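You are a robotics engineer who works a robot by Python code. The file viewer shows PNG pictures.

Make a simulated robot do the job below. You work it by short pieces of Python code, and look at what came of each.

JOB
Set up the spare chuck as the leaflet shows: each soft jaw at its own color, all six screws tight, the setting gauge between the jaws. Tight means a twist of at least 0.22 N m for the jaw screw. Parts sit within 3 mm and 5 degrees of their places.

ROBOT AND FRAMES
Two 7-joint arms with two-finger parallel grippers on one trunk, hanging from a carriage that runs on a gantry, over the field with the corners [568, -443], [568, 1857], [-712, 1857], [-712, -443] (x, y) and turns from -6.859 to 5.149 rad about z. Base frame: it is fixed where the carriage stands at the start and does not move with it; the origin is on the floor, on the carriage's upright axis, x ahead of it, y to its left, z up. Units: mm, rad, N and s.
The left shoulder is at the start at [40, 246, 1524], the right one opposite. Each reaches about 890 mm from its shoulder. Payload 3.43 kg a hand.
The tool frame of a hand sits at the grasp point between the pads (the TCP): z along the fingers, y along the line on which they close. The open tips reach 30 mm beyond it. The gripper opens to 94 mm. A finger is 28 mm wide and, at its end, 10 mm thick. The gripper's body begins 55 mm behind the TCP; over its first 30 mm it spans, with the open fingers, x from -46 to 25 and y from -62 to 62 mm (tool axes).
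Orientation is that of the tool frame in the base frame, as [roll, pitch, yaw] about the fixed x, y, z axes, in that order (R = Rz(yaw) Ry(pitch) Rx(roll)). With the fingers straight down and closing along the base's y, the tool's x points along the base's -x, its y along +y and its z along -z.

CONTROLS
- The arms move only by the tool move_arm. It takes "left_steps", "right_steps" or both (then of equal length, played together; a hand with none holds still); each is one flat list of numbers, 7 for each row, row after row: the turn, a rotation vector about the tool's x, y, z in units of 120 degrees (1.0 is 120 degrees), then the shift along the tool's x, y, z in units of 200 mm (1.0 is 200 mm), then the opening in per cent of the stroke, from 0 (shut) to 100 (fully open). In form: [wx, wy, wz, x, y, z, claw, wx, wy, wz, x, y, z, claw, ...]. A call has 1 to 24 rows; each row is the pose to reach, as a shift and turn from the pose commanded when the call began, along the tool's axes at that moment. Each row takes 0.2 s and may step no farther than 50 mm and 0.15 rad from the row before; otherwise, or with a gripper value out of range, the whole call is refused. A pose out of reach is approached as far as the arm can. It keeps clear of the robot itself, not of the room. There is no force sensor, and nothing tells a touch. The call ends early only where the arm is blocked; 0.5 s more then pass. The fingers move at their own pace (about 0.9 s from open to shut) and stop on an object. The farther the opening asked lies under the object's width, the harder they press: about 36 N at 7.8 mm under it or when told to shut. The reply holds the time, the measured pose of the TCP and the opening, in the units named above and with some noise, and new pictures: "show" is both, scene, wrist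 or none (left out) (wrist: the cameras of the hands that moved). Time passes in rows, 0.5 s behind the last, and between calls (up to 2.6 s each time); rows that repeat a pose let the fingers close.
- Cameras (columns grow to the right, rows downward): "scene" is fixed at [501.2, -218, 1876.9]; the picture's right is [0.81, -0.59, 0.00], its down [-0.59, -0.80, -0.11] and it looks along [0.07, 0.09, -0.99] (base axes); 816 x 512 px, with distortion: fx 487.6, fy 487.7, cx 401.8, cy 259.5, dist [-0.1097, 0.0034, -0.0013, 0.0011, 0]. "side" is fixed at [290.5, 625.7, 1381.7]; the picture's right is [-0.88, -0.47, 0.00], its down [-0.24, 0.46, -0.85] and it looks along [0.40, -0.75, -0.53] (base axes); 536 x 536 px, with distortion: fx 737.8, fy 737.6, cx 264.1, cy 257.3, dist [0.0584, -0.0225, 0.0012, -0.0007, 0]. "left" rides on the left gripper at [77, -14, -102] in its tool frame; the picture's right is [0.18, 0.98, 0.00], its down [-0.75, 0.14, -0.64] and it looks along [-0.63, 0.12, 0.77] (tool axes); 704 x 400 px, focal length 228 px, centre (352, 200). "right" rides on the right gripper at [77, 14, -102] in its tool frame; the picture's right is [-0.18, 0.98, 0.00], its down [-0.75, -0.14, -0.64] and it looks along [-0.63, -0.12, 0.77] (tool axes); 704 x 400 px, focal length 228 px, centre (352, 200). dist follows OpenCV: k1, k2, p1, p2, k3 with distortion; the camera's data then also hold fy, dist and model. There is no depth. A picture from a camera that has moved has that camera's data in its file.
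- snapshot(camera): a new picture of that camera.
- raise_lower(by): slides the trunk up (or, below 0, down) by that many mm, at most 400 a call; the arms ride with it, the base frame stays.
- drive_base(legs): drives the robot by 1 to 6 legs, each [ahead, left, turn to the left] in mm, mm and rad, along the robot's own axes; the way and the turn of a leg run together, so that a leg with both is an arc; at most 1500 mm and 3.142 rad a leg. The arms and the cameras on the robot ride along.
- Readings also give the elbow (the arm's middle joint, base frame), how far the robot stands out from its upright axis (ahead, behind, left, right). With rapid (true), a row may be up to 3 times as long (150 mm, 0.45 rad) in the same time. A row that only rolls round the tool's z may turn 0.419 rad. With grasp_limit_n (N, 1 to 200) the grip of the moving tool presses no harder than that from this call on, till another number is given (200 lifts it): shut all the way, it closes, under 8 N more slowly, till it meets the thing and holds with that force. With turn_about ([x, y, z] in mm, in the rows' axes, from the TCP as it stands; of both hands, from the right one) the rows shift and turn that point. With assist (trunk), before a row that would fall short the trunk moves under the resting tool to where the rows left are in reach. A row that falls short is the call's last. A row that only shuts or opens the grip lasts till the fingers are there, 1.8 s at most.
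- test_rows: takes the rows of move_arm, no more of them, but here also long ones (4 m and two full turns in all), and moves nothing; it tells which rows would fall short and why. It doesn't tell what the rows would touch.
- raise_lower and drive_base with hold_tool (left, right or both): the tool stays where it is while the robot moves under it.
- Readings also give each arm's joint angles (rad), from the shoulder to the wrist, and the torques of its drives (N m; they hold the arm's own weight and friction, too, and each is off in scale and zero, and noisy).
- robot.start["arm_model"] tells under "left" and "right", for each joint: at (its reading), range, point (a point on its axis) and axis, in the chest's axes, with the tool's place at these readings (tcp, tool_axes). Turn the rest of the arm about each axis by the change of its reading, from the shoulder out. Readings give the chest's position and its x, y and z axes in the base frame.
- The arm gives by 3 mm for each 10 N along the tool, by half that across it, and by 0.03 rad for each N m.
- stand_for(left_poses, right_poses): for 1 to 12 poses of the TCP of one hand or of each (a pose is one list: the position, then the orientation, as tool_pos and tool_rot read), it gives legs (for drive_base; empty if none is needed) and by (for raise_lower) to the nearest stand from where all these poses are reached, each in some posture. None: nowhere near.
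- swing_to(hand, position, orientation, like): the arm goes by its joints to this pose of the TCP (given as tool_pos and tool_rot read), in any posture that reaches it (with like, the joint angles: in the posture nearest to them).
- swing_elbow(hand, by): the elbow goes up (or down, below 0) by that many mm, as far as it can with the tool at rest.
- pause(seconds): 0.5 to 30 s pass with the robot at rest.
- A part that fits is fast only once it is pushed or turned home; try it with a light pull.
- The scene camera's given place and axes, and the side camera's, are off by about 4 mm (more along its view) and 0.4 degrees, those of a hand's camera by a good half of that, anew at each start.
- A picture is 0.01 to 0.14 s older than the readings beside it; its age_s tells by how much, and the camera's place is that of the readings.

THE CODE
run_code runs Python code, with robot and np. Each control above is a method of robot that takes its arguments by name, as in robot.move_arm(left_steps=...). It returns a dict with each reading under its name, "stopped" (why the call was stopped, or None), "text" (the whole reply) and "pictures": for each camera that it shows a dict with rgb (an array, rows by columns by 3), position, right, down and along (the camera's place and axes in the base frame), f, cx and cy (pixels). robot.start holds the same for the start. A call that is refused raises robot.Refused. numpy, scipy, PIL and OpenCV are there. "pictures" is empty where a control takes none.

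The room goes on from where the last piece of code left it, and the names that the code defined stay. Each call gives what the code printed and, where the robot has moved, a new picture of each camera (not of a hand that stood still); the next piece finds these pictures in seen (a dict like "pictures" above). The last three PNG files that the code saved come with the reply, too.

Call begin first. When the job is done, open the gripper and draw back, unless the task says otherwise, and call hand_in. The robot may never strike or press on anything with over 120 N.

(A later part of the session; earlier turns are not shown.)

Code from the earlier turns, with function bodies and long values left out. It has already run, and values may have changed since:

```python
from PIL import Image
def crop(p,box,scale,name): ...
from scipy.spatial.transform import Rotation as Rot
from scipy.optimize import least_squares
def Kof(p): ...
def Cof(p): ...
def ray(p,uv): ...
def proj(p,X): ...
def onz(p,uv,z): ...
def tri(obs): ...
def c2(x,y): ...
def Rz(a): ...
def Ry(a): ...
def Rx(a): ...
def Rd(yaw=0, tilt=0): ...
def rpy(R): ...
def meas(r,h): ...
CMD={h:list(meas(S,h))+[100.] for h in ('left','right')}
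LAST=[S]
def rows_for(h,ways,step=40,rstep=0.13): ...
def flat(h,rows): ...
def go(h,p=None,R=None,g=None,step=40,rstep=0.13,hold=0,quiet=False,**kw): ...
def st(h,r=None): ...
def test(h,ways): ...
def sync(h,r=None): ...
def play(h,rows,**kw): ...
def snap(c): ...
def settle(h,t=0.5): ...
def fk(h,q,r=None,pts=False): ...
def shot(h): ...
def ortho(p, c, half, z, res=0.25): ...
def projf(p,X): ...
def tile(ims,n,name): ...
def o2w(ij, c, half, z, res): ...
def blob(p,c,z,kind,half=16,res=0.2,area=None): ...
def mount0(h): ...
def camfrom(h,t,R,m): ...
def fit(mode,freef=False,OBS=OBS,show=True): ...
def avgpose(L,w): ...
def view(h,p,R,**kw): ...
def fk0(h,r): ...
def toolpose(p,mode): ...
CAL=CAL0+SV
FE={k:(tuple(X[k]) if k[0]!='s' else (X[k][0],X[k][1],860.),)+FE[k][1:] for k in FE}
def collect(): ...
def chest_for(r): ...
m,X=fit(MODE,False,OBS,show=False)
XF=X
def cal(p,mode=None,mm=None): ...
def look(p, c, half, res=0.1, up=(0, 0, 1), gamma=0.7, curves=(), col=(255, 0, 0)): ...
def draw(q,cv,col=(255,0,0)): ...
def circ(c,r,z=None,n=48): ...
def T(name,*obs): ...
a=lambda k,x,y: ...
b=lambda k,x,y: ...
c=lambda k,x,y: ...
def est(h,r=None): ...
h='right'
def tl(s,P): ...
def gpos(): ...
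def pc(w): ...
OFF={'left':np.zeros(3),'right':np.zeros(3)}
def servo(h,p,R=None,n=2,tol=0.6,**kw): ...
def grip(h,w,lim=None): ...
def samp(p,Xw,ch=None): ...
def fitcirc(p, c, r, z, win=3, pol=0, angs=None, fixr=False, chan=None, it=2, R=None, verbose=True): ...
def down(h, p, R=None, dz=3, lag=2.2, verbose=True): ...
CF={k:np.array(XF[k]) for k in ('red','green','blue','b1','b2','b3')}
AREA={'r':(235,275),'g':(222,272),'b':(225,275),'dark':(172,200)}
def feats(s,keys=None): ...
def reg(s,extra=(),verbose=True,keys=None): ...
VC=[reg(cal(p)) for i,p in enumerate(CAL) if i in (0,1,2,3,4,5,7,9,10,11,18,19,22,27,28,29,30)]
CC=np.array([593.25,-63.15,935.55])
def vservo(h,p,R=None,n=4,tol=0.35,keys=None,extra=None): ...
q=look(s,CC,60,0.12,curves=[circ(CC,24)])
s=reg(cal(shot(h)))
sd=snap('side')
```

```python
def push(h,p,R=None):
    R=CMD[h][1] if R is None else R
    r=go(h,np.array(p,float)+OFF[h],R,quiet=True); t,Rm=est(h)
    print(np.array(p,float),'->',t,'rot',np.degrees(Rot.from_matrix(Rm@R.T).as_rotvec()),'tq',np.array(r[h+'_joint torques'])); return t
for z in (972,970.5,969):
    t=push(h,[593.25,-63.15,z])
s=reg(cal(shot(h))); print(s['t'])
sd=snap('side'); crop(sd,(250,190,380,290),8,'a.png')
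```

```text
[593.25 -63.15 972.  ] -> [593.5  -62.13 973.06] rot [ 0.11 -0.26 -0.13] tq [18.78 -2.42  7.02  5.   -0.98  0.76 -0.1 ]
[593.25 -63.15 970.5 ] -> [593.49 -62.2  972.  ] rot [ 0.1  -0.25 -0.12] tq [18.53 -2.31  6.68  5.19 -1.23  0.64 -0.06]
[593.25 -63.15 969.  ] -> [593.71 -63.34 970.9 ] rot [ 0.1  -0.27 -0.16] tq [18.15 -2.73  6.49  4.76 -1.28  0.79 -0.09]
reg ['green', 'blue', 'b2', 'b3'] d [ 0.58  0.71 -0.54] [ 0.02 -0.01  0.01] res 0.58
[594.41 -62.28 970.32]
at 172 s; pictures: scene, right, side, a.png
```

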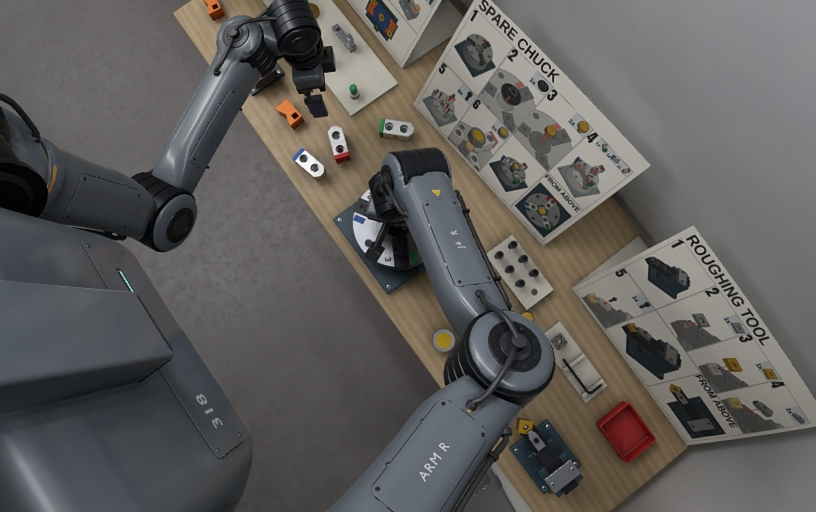

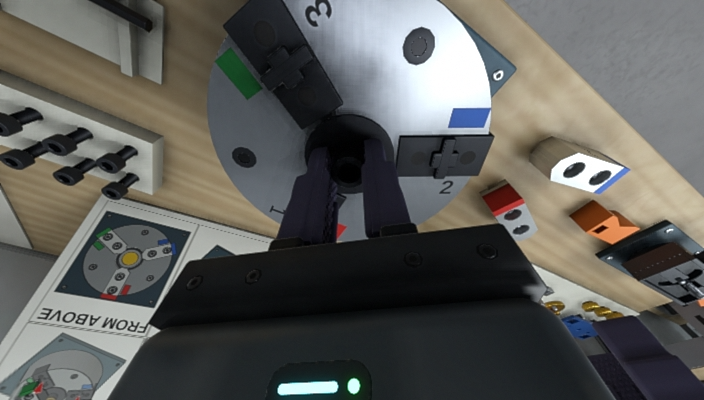

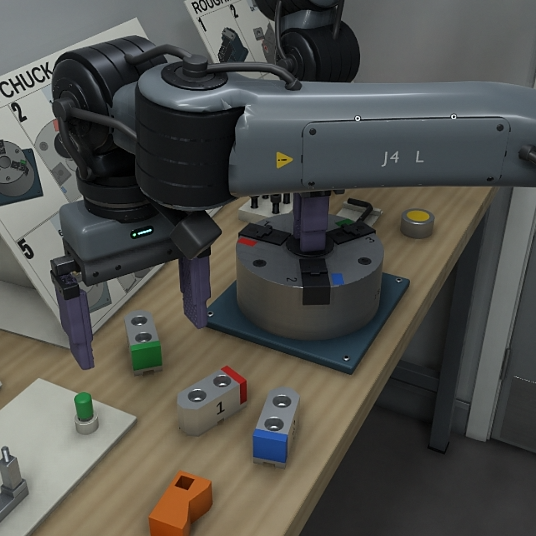

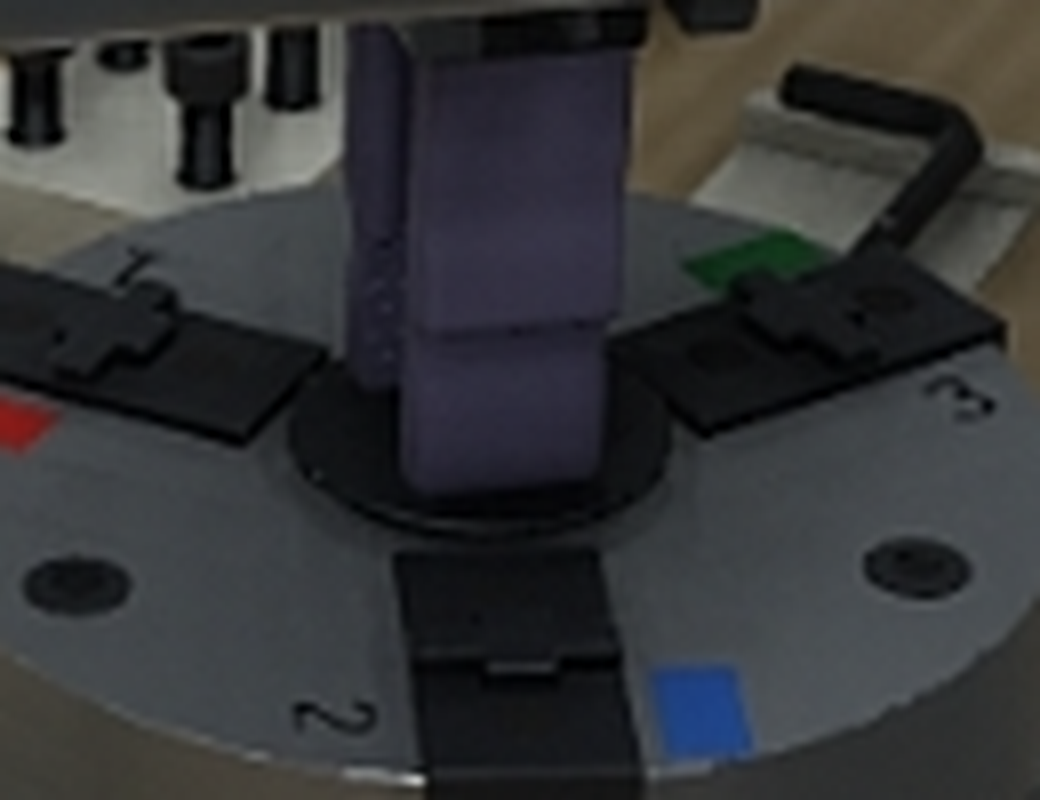

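```python
for z in (967.5,966,964.5,963):
    t=push(h,[594,-62.6,z])
    if t[2]-z>6: break
s=reg(cal(shot(h))); print(s['t'])
fitcirc(s,s['t'],29.5,s['t'][2]-34.36,pol=1)
sd=snap('side'); crop(sd,(250,190,380,290),8,'a.png')
```

```text
[594.  -62.6 967.5] -> [594.28 -62.42 967.84] rot [-0.1  -0.1  -0.05] tq [19.91 -2.78  7.24  5.29 -0.44  0.45 -0.01]
[594.  -62.6 966. ] -> [593.84 -62.23 967.72] rot [ 0.05 -0.03 -0.1 ] tq [18.71 -2.19  6.6   4.46 -0.67  0.38 -0.04]
[594.  -62.6 964.5] -> [593.92 -61.81 967.77] rot [ 0.05 -0.05 -0.1 ] tq [17.21 -2.36  6.1   3.26 -0.43  0.24 -0.12]
[594.  -62.6 963. ] -> [593.92 -61.81 967.77] rot [ 0.05 -0.05 -0.03] tq [15.84 -2.06  5.49  2.46  0.    0.08 -0.12]
reg ['green', 'blue', 'b2', 'b3'] d [ 0.76 -0.04 -0.43] [ 0.   -0.01  0.02] res 0.65
[594.89 -61.91 967.48]
circle [594.93 -62.05] r 29.64 n 49 inl 46
at 174 s; pictures: scene, side, a.png
```

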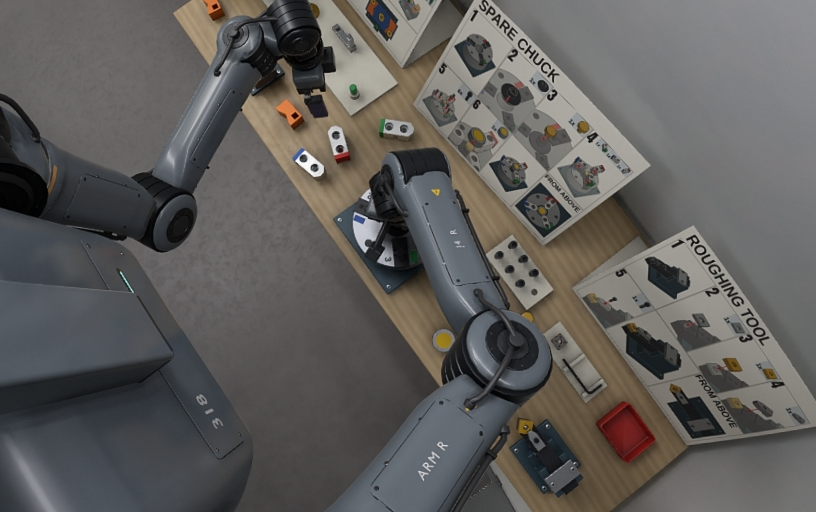

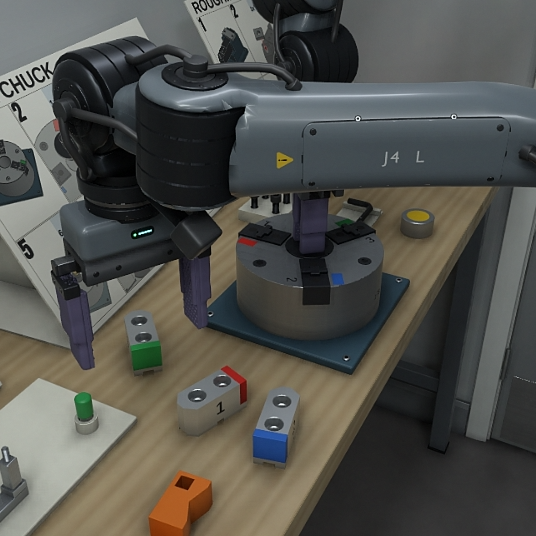

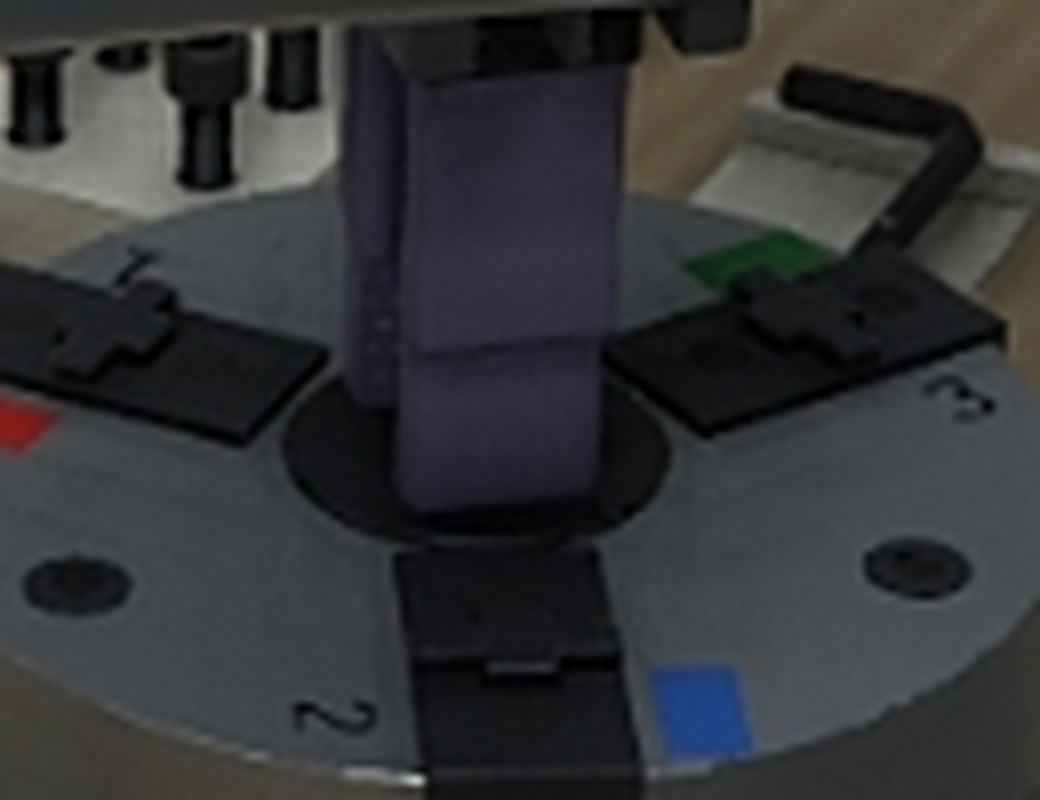

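```python
for z in (961,965,967.7,969.2,970.5,967.5,962,967):
    t=push(h,[594.3,-62.2,z])
grip(h,40)
down(h,[594.3,-62.2,1000],dz=12,lag=10)
s=reg(cal(shot(h))); print(s['t']); sA=s
go(h,[593,-63,1000],Rd(130),quiet=True); sB=reg(cal(shot(h)))
for z in (936.5,937.5,938.5):
    print(z); fitcirc(sA,CC,29,z,pol=1);fitcirc(sB,CC,29,z,pol=1)
for z in (952.5,954,955.5):
    print(z); fitcirc(sA,CC,6.5,z,pol=1,win=2);fitcirc(sB,CC,6.5,z,pol=1,win=2)
tile([look(x,CC+[0,0,10],40,0.1,gamma=0.55)['rgb'] for x in (sA,sB)],2,'a.png')
```

```text
[594.3 -62.2 961. ] -> [594.29 -62.02 967.63] rot [-0.04 -0.03 -0.07] tq [13.98 -1.37  4.59  1.37  0.6  -0.04 -0.12]
[594.3 -62.2 965. ] -> [594.43 -62.41 967.74] rot [-0.13 -0.09 -0.06] tq [17.49 -2.47  6.33  4.73 -0.41  0.57 -0.04]
[594.3 -62.2 967.7] -> [594.5  -62.45 967.98] rot [-0.07 -0.07 -0.1 ] tq [19.22 -3.21  7.57  6.36 -1.39  0.82 -0.01]
[594.3 -62.2 969.2] -> [594.16 -62.45 967.78] rot [-0.07 -0.03 -0.1 ] tq [20.2  -3.37  7.87  6.8  -1.51  0.92  0.01]
[594.3 -62.2 970.5] -> [594.   -61.93 967.91] rot [ 0.03 -0.1  -0.12] tq [20.92 -3.6   8.26  7.11 -1.73  1.01  0.01]
[594.3 -62.2 967.5] -> [594.38 -62.21 967.78] rot [ 0.   -0.12 -0.17] tq [18.43 -3.63  7.25  5.52 -1.16  0.73 -0.05]
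[594.3 -62.2 962. ] -> [594.13 -61.54 967.66] rot [ 0.05 -0.08 -0.13] tq [14.88 -1.95  5.31  2.21  0.19  0.06 -0.12]
[594.3 -62.2 967. ] -> [594.24 -62.32 967.91] rot [ 0.01 -0.13 -0.19] tq [18.29 -3.13  7.37  5.97 -1.12  0.8  -0.04]
width 40.1
down at [ 593.41  -62.71 1000.28] err [-0.89 -0.51  0.28] rot [ 0.03 -0.14 -0.2 ]
reg ['red', 'green', 'blue', 'b2', 'b3'] d [ 0.12 -0.07 -0.79] [-0.01 -0.02  0.06] res 0.68
[593.55 -62.61 999.31]
reg ['red', 'green', 'blue'] d [-0.24  1.   -0.25] [0.01 0.   0.03] res 0.31
936.5
circle [593.26 -63.04] r 28.89 n 64 inl 61
circle [593.2  -62.95] r 28.79 n 60 inl 59
937.5
circle [592.85 -63.24] r 28.71 n 64 inl 62
circle [593.42 -63.37] r 28.61 n 60 inl 59
938.5
circle [592.43 -63.46] r 28.54 n 64 inl 61
circle [593.62 -63.78] r 28.44 n 60 inl 59
952.5
circle [593.59 -62.72] r 7.00 n 72 inl 56
circle [592.96 -62.49] r 6.84 n 72 inl 72
954
circle [592.88 -63.07] r 6.92 n 72 inl 57
circle [593.33 -63.2 ] r 6.77 n 72 inl 72
955.5
circle [592.17 -63.45] r 6.85 n 72 inl 57
circle [593.69 -63.89] r 6.70 n 72 inl 72
at 184 s; pictures: scene, right, side, a.png
```

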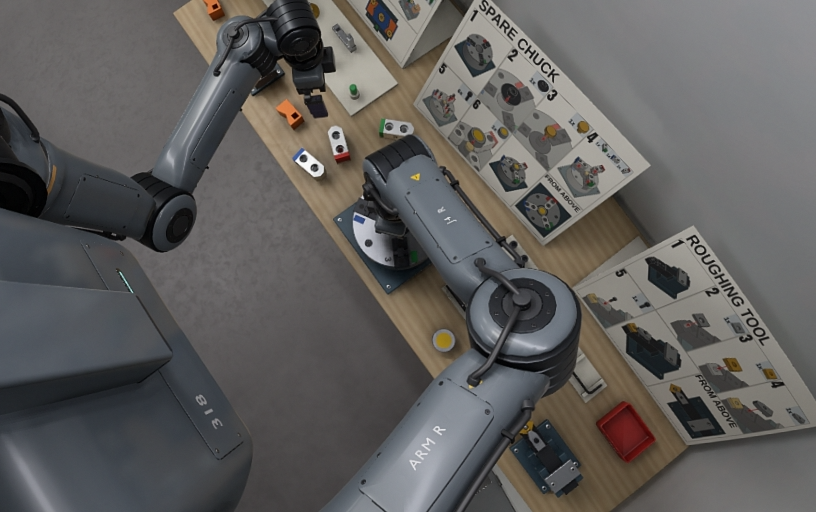

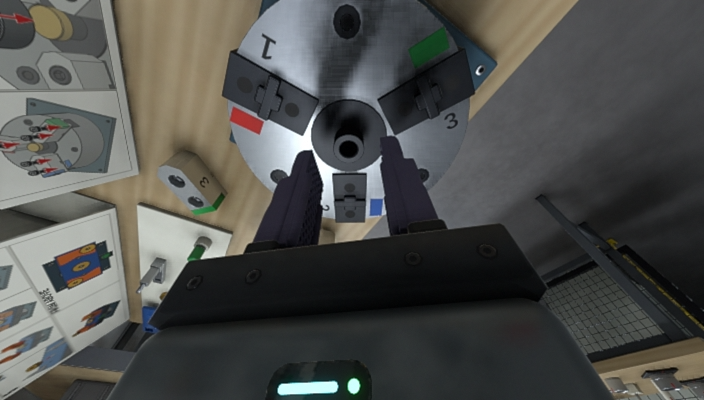

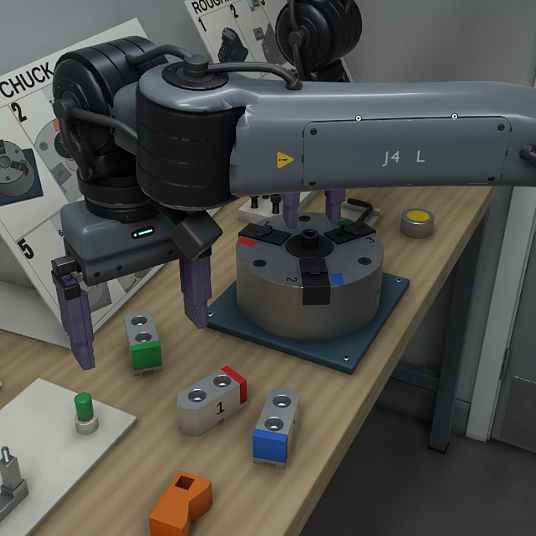

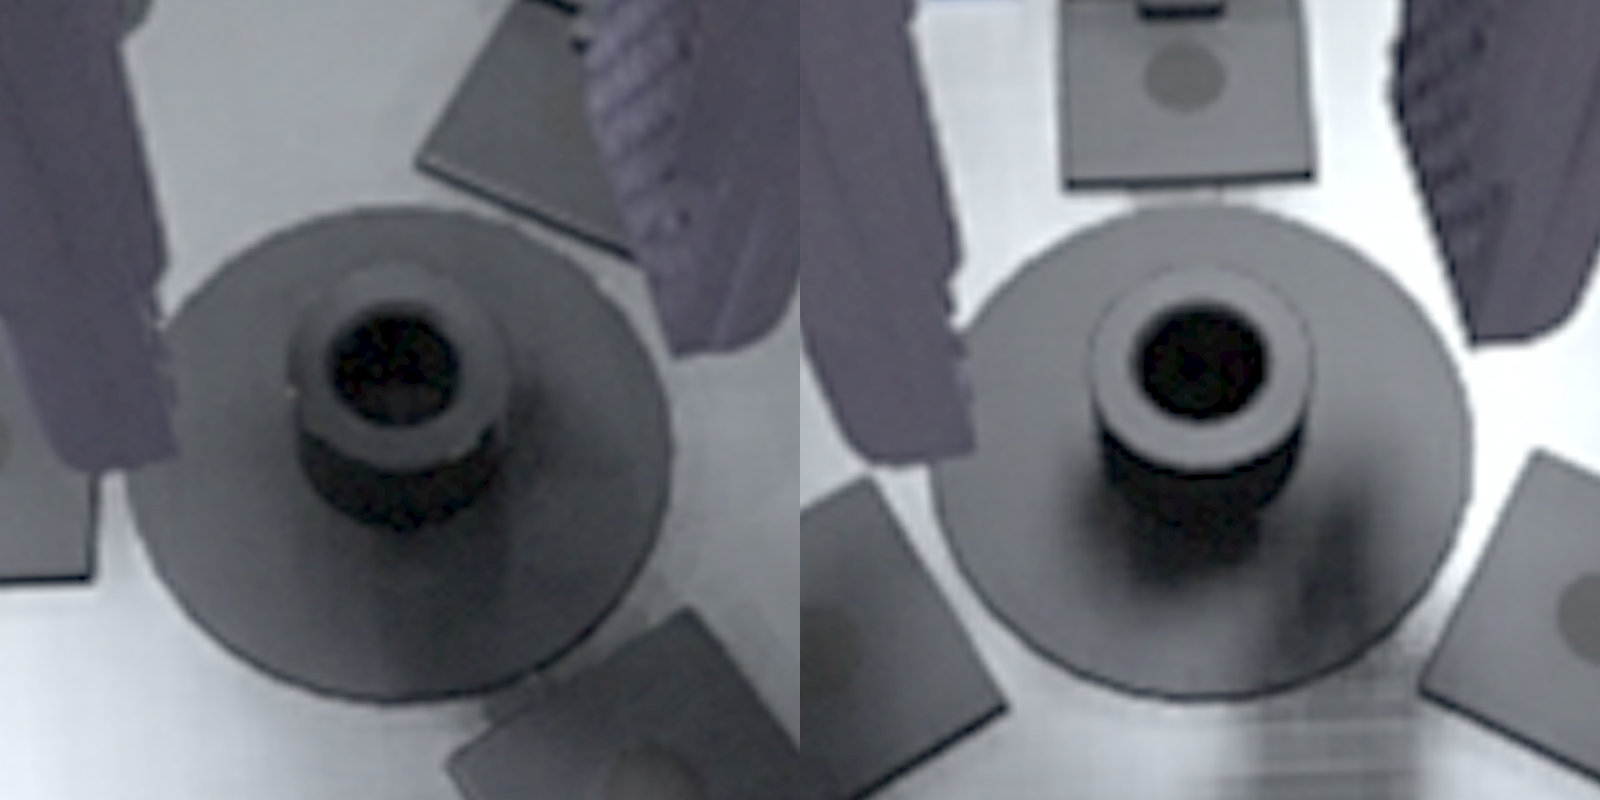

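```python
go(h,[600,-150,1010],Rd(100),quiet=True)
servo(h,[695.2,-371.7,945],Rd(135))
sA=cal(shot(h))
servo(h,[695.2,-371.7,945],Rd(45))
sB=cal(shot(h))
for z in (874,876,878):
    print(z)
    for x in (sA,sB): fitcirc(x,(695.2,-371.7),13,z,pol=-1,chan=(0.5,0.5,-1))
tile([look(x,(695.2,-371.7,870),25,0.07,curves=[circ((695.2,-371.7,876),13)])['rgb'] for x in (sA,sB)],2,'a.png')
```

```text
right at [ 695.35 -371.12  944.22] err [ 0.15  0.58 -0.78] rot [-0.16  0.26 -0.34] w 40.2
right at [ 694.96 -372.33  944.99] err [-0.24 -0.63 -0.01] rot [-0.08  0.05  0.09] w 40.2
874
circle [ 695.34 -372.02] r 12.50 n 72 inl 63
circle [ 696.62 -373.26] r 13.04 n 70 inl 53
876
circle [ 695.82 -372.76] r 12.38 n 72 inl 67
circle [ 695.84 -373.73] r 12.88 n 70 inl 53
878
circle [ 696.34 -373.5 ] r 12.23 n 72 inl 67
circle [ 695.06 -374.19] r 12.70 n 69 inl 54
at 194 s; pictures: scene, right, side, a.png
```

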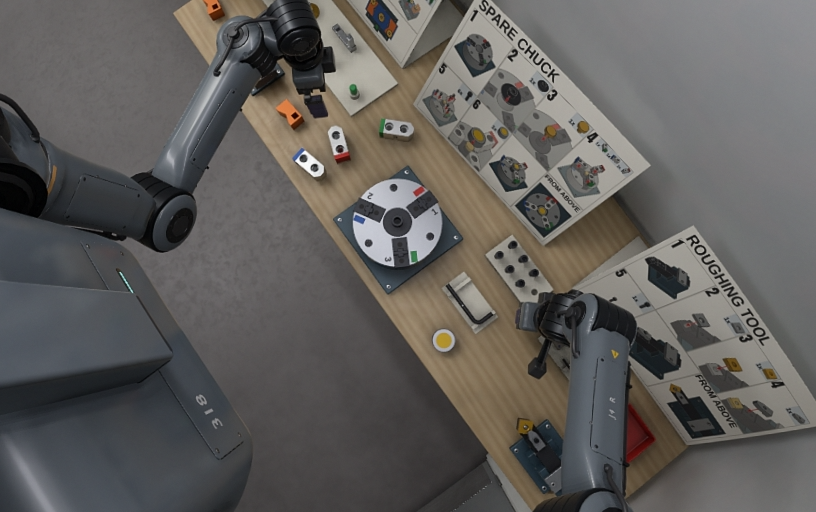

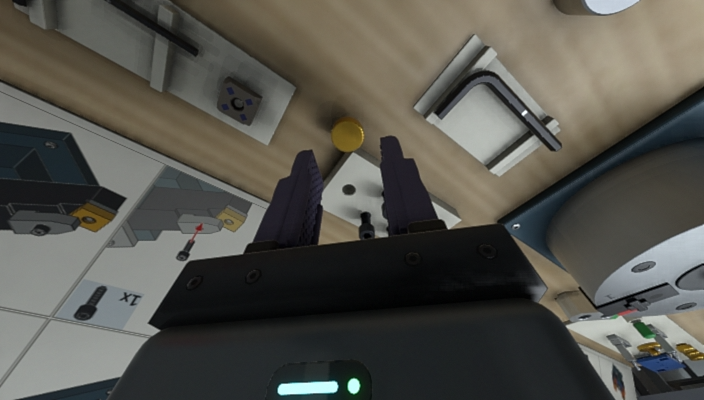

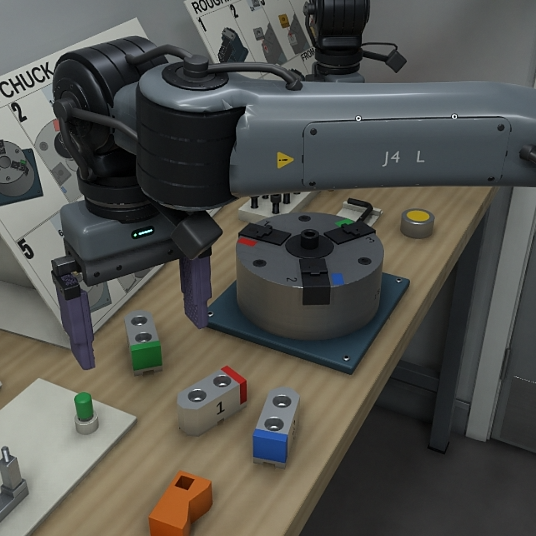

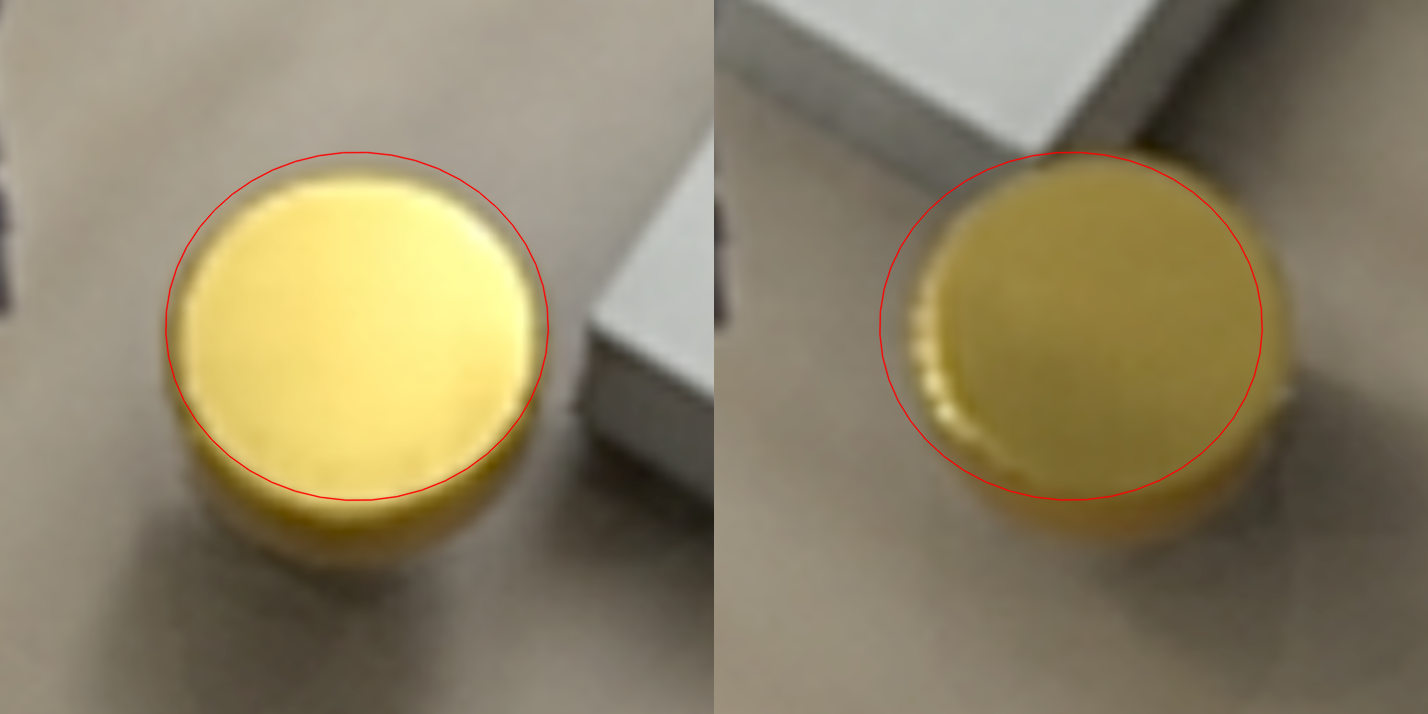

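```python
P=np.array([696.0,-373.3])
servo(h,[*P,918])
s=cal(shot(h)); c,_=fitcirc(s,P,13,876,pol=-1,chan=(0.5,0.5,-1)); assert np.linalg.norm(c[:2]-P)<1.8
assert down(h,[*P,896.5],dz=4)
s=cal(shot(h)); c,_=fitcirc(s,P,13,876,pol=-1,chan=(0.5,0.5,-1)); d=s['R'].T@(c-s['t']); print('in tool',d)
if np.abs(d[:2]).max()>0.7:
    go(h,CMD[h][0]+s['R']@np.r_[d[:2],0],quiet=True)
    s=cal(shot(h)); c,_=fitcirc(s,P,13,876,pol=-1,chan=(0.5,0.5,-1)); d=s['R'].T@(c-s['t']); print('in tool',d)
assert np.abs(d[:2]).max()<1.5
grip(h,0,lim=25)
s1=cal(shot(h)); c,_=fitcirc(s1,P,13,876,pol=-1,chan=(0.5,0.5,-1)); print('in tool',s1['R'].T@(c-s1['t']),s1['t'])
go(h,CMD[h][0]+[0,0,40],step=15,quiet=True)
s2=cal(shot(h)); c,_=fitcirc(s2,P,13,876+s2['t'][2]-s1['t'][2],pol=-1,chan=(0.5,0.5,-1)); print('in tool',s2['R'].T@(c-s2['t']))
tile([look(x,x['t']-[0,0,25],30,0.1)['rgb'] for x in (s,s1,s2)],3,'a.png')
```

```text
right at [ 695.72 -373.    917.86] err [-0.28  0.3  -0.14] rot [-0.07  0.08  0.02] w 40.2
circle [ 695.66 -373.37] r 12.73 n 64 inl 48
down at [ 694.69 -373.56  895.22] err [-1.31 -0.26 -1.28] rot [-0.12  0.04  0.04]
circle [ 694.85 -373.27] r 12.81 n 66 inl 44
in tool [-0.33 -0.65 19.15]
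width 24.6
circle [ 694.24 -372.19] r 12.91 n 49 inl 33
in tool [-0.43  0.7  19.36] [ 694.46 -372.97  895.36]
circle [ 695.87 -372.49] r 12.13 n 49 inl 38
in tool [-0.79  0.19 19.36]
at 204 s; pictures: scene, right, side, a.png
```

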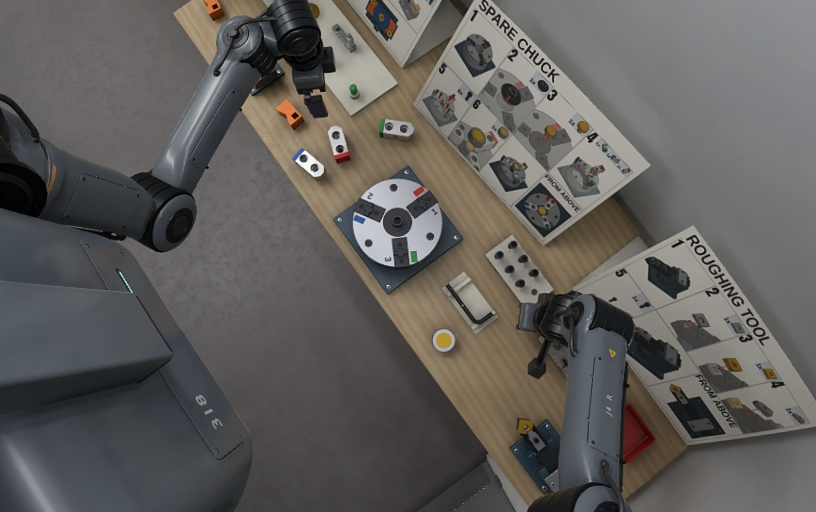

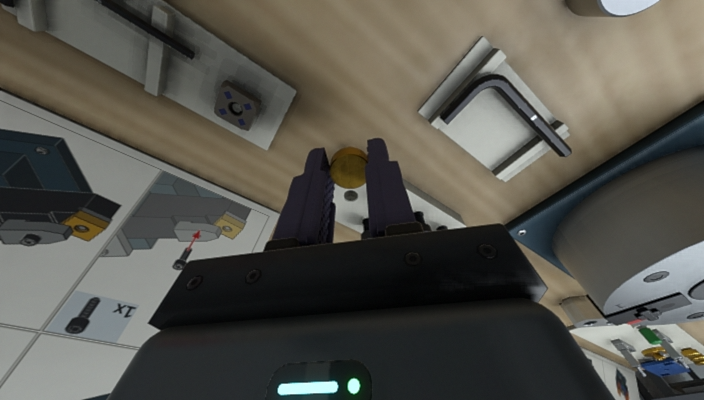

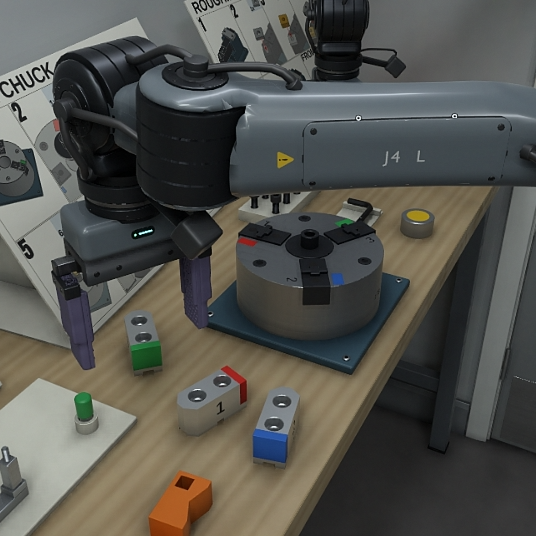

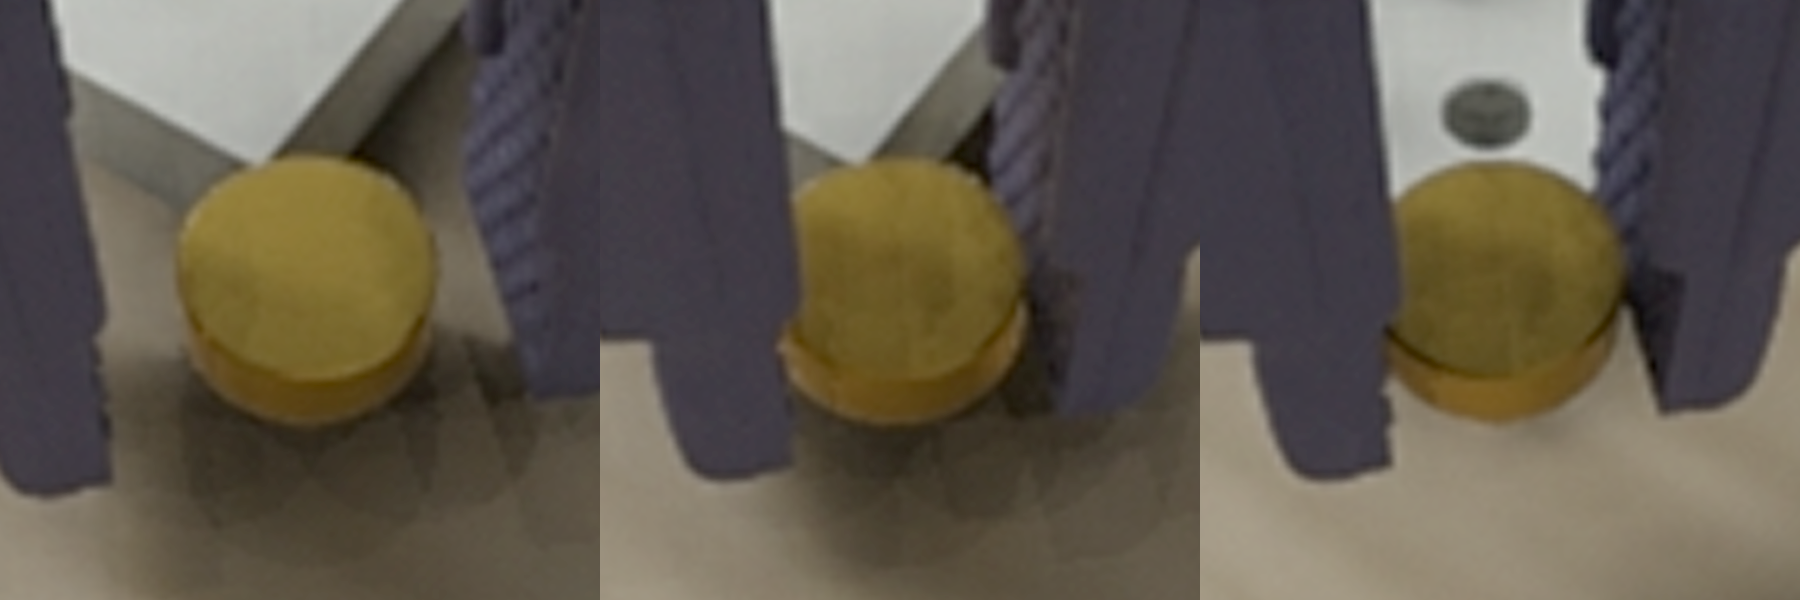

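```python
def avgsnap(c,n=3):
    L=[snap(c) for i in range(n)]; p=dict(L[0]); p['rgb']=np.mean([x['rgb'] for x in L],0).round().astype(np.uint8); return p
FIX={}
def calfix(name,p,extra):
    q=dict(p)
    for it in range(3):
        ob=[]
        for k in CF:
            b=blob(q,CF[k],935.55,FE[k][1],FE[k][3]+(6 if it==0 else 0),area=(130,320))
            if b: ob.append((CF[k],b[1],0.3))
        ob+=extra
        def mk(x):
            C=Rot.from_rotvec(x[3:]).as_matrix()@Cof(p); o=dict(p); o.update(position=p['position']+x[:3],right=C[0],down=C[1],along=C[2]); return o
        res=lambda x:np.concatenate([(projf(mk(x),np.array(X,float))[0]-uv)/sg for X,uv,sg in ob]+[x[:3]/5,x[3:]/0.007])
        o=least_squares(res,np.zeros(6),loss='soft_l1'); q=mk(o.x)
    print(name,len(ob),o.x[:3],np.degrees(o.x[3:]),(o.fun[:-6].reshape(-1,2)*np.array([x[2] for x in ob])[:,None]).round(1).tolist())
    FIX[name]={k:q[k] for k in ('position','right','down','along')}; return q
sd=avgsnap('side'); sc=avgsnap('scene')
sdc=calfix('side',sd,[((504.6,26.5,861),np.array((346.3,357.6)),1),((681.5,26,861),np.array((209.8,313.6)),1),((530.3,-305.8,876),np.array((417.7,215.5)),1)])
scc=calfix('scene',sc,[((504.6,26.5,861),np.array(c2(208,418)),.7),((681.5,26,861),np.array(c2(444,251)),.7),((681.8,-151.5,861),np.array(c2(615,481)),.7),((504.6,-151.5,861),np.array(c2(380,653)),.7),((530.3,-305.8,876),np.array(c2(573,841)),.7)])
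def fix(c,n=2):
    p=avgsnap(c,n); p.update(FIX[c]); return p
go(h,[690,-360,1030],Rd(40),quiet=True)
go(h,[593.2,-63.05,1030],Rd(25),quiet=True)
s=vservo(h,[593.2,-63.05,1003])
sd=fix('side',3)
ax=np.array([[593.2,-63.05,930],[593.2,-63.05,1000]])
tile([look(sd,(593.2,-63.05,960),30,0.08,gamma=0.55,curves=[ax,circ((593.2,-63.05,953.5),6.3)])['rgb'],look(s,(593.2,-63.05,960),30,0.08,curves=[circ((593.2,-63.05,953.5),6.3),circ((593.2,-63.05,s['t'][2]-19.36),13)])['rgb']],2,'a.png')
```

```text
side 9 [-2.45  3.75  5.15] [ 0.07  0.02 -0.09] [[-0.0, -0.0], [-0.1, 0.3], [0.0, -0.1], [0.1, -0.0], [0.0, -0.2], [0.1, -0.0], [-0.4, 2.4], [-0.6, 2.0], [0.4, -0.0]]
scene 11 [-2.02  1.92  0.6 ] [0.13 0.32 0.  ] [[0.0, -0.1], [-0.0, -0.2], [0.1, 0.0], [0.0, 0.1], [-0.0, 0.0], [-0.0, 0.0], [-0.1, 0.2], [-0.3, 0.0], [0.8, 0.1], [0.1, 0.7], [-0.4, 0.1]]
 vis 5 err [-0.82 -0.17 -1.37] rot [-0.02  0.03  0.33]
 vis 5 err [ 0.59  0.04 -0.5 ] rot [-0.03  0.08  0.34]
 vis 5 err [ 0.51  0.05 -0.54] rot [-0.02  0.07  0.34]
 vis 5 err [-0.9  -0.18  0.15] rot [-0.03  0.07  0.31]
 vis 5 err [-0.34  0.62  0.12] rot [-0.    0.13  0.34]
at 212 s; pictures: scene, right, side, a.png
```

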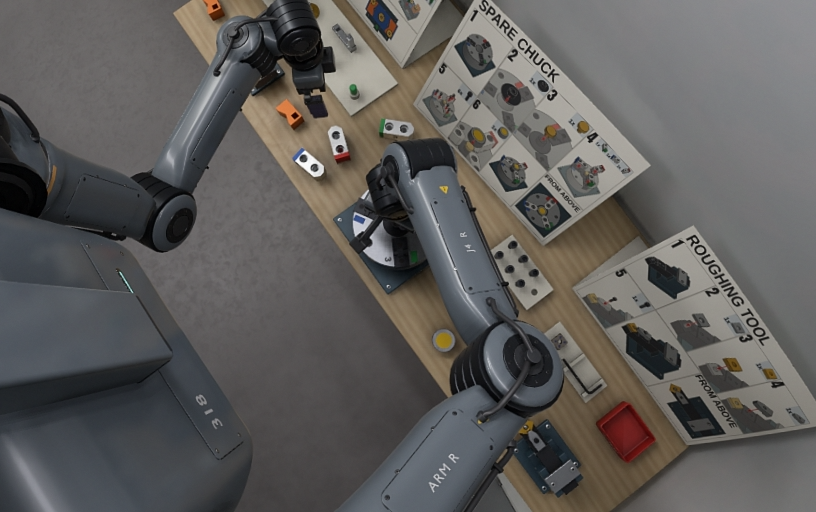

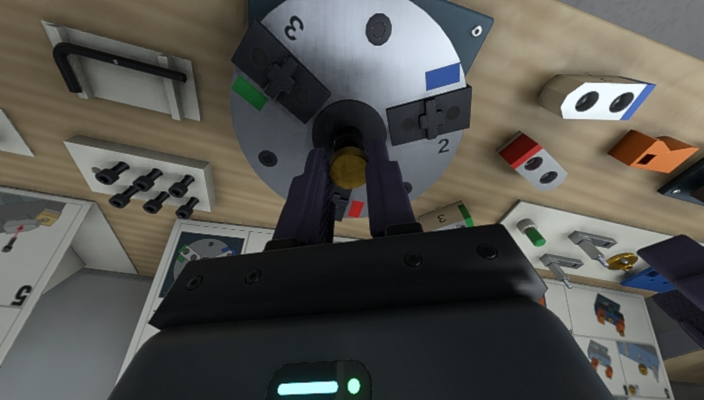

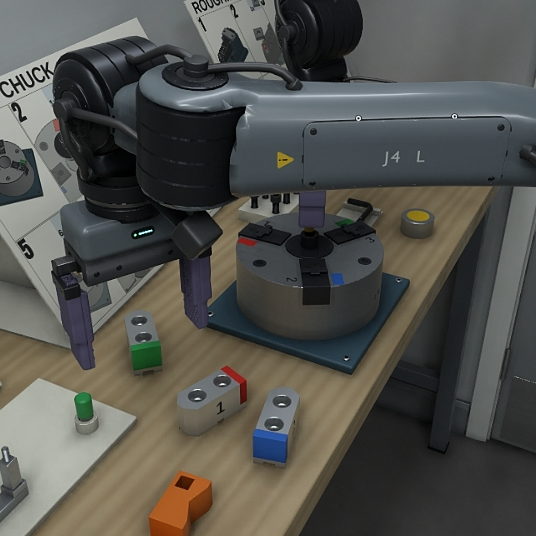

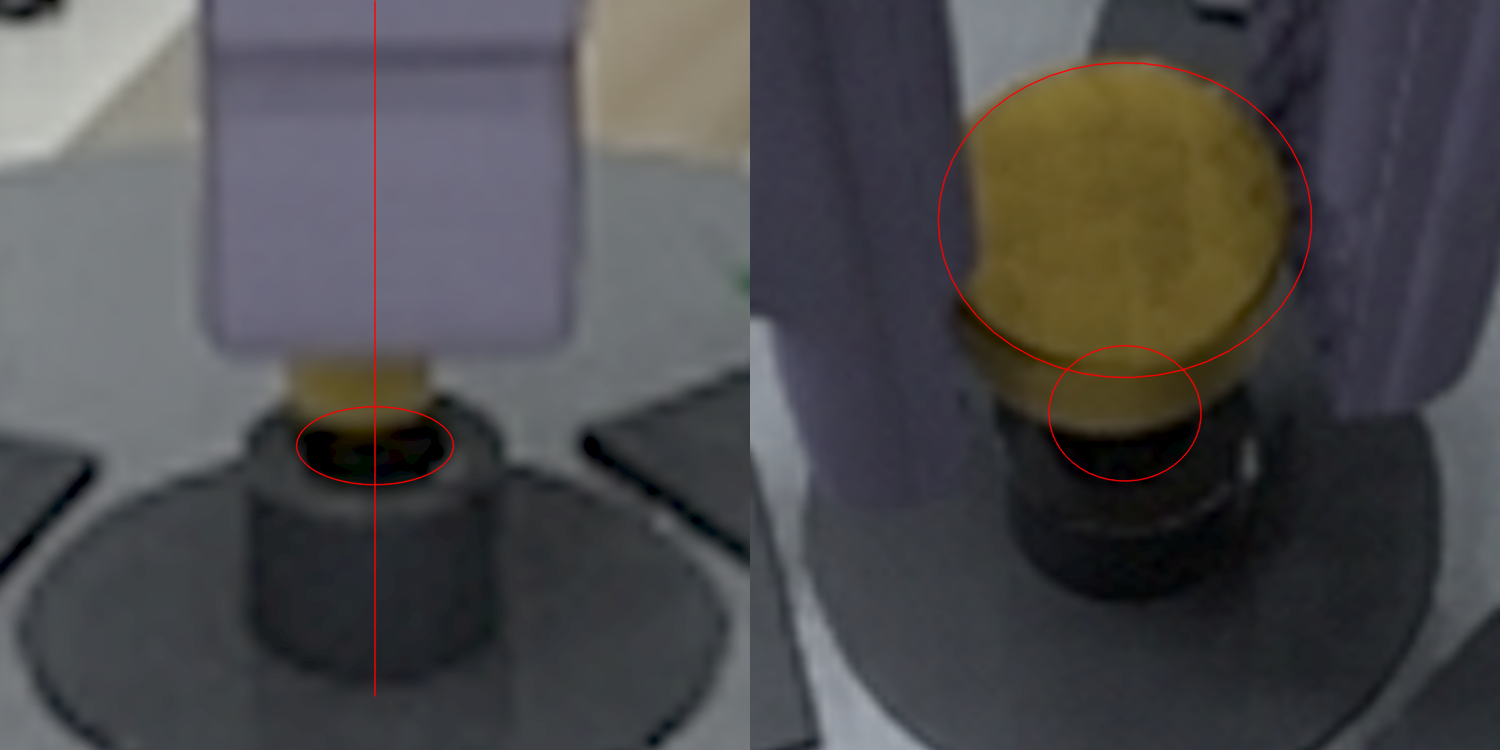

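```python
TS=np.array([592.1,-63.7])
s=vservo(h,[*TS,1001],tol=0.45)
sd=fix('side',3)
tile([look(sd,(593.2,-63.05,960),30,0.08,gamma=0.55,curves=[ax,circ((593.2,-63.05,953.5),6.3)])['rgb'],look(s,(593.2,-63.05,960),30,0.08,curves=[circ((593.2,-63.05,953.5),6.3),circ((593.2,-63.05,s['t'][2]-19.36),13)])['rgb']],2,'a.png')
```

```text
vis 5 err [-0.26  0.09  0.19] rot [-0.06  0.05  0.31]
at 213 s; pictures: scene, side, a.png
```

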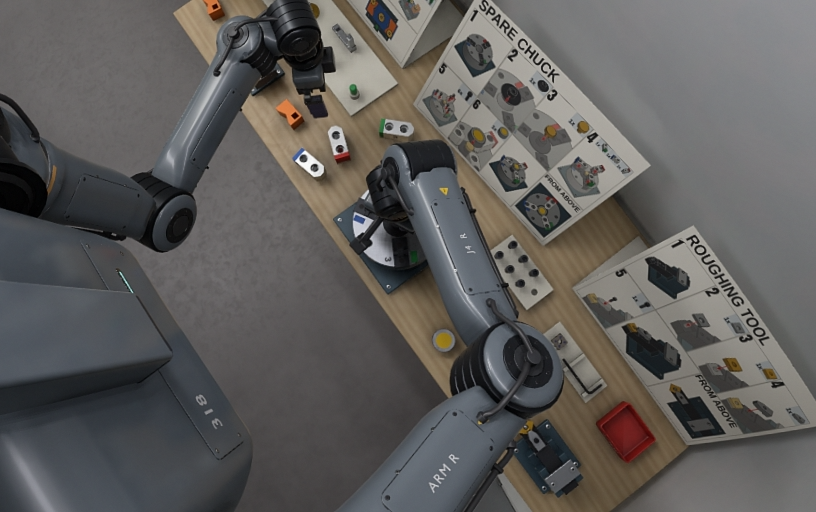

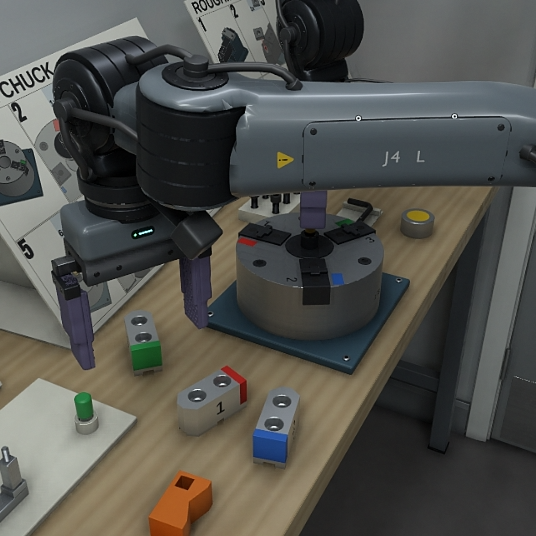

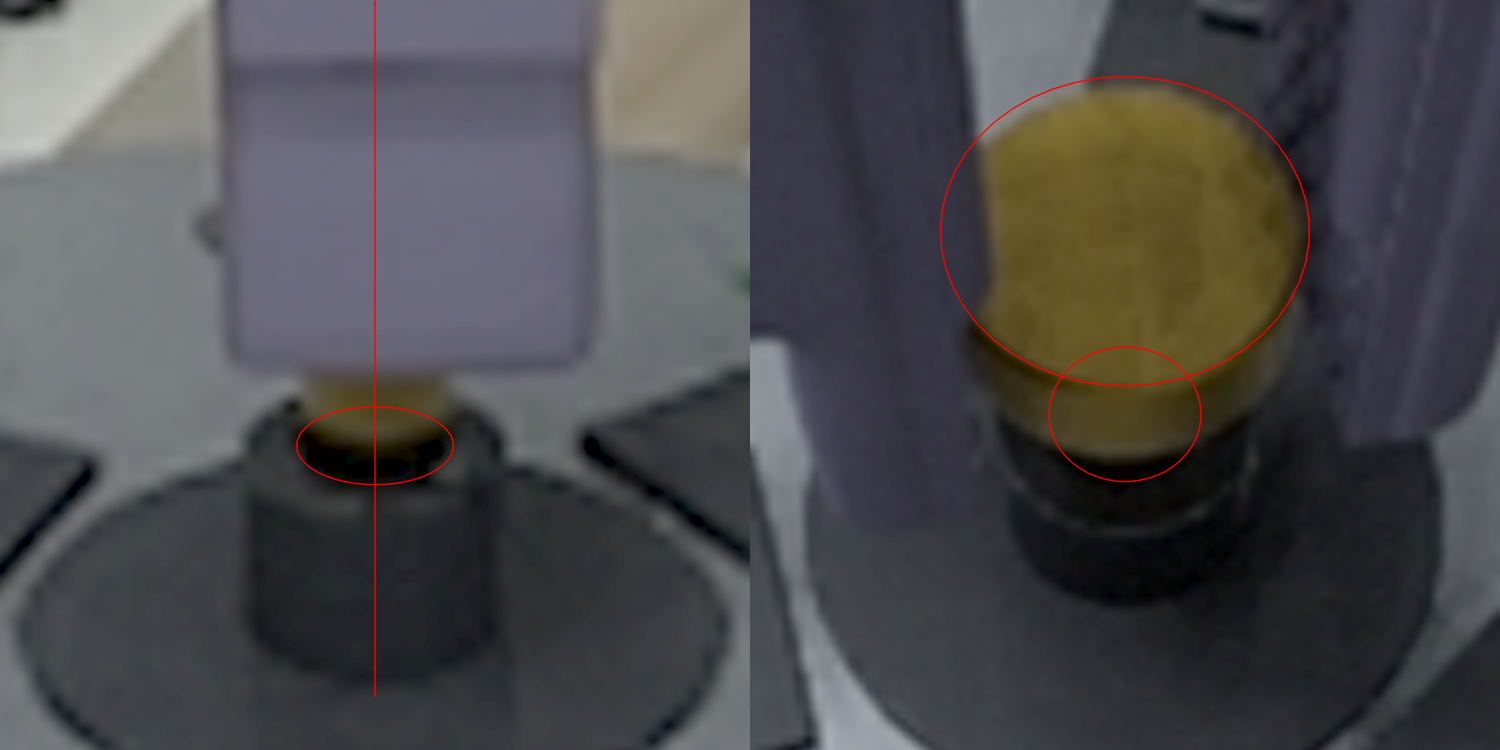

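```python
ok=down(h,[*TS,980],dz=1.5,verbose=2,lag=3.5)
s=reg(cal(shot(h))); print(s['t'],LAST[0]['right_joint torques'])
sd=fix('side',3)
tile([look(sd,(593.2,-63.05,960),30,0.08,gamma=0.55,curves=[ax])['rgb'],look(s,(593.2,-63.05,960),30,0.08,curves=[circ((593.2,-63.05,s['t'][2]-19.36),13)])['rgb']],2,'a.png')
```

```text
[592.1 -63.7 999.5] [0.64 0.85 1.51] [-0.09  0.04  0.19]
[592.1 -63.7 998. ] [0.01 0.79 1.31] [-0.07  0.06  0.21]
[592.1 -63.7 996.5] [0.05 0.22 0.75] [-0.05  0.04  0.27]
[592.1 -63.7 995. ] [-0.    0.75  1.58] [-0.02  0.11  0.24]
[592.1 -63.7 993.5] [-0.47  0.35  0.71] [-0.05  0.04  0.2 ]
[592.1 -63.7 992. ] [-0.13  0.63  1.29] [0.05 0.01 0.18]
[592.1 -63.7 990.5] [-0.59  0.84  0.1 ] [-0.04  0.07  0.28]
[592.1 -63.7 989. ] [-0.8   0.5   0.09] [-0.02  0.08  0.26]
[592.1 -63.7 987.5] [-0.67  0.15  0.14] [-0.05  0.1   0.27]
[592.1 -63.7 986. ] [-0.55 -0.27  0.49] [-0.03  0.11  0.22]
[592.1 -63.7 984.5] [0.1  0.31 0.03] [-0.08  0.08  0.24]
[592.1 -63.7 983. ] [-0.82  0.    0.33] [-0.02  0.05  0.17]
[592.1 -63.7 981.5] [-0.78 -0.08  1.83] [0.01 0.09 0.29]
[592.1 -63.7 980. ] [-0.69 -0.38  3.23] [0.05 0.14 0.26]
down at [591.41 -64.08 983.23] err [-0.69 -0.38  3.23] rot [0.05 0.14 0.26]
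reg ['red', 'green', 'blue', 'b2', 'b3'] d [ 0.67 -0.04 -0.18] [-0.01 -0.02  0.07] res 0.49
[592.15 -63.77 983.25] [18.67, -2.87, 6.98, 4.61, 0.39, 0.28, -0.05]
at 220 s; pictures: scene, right, side, a.png
```

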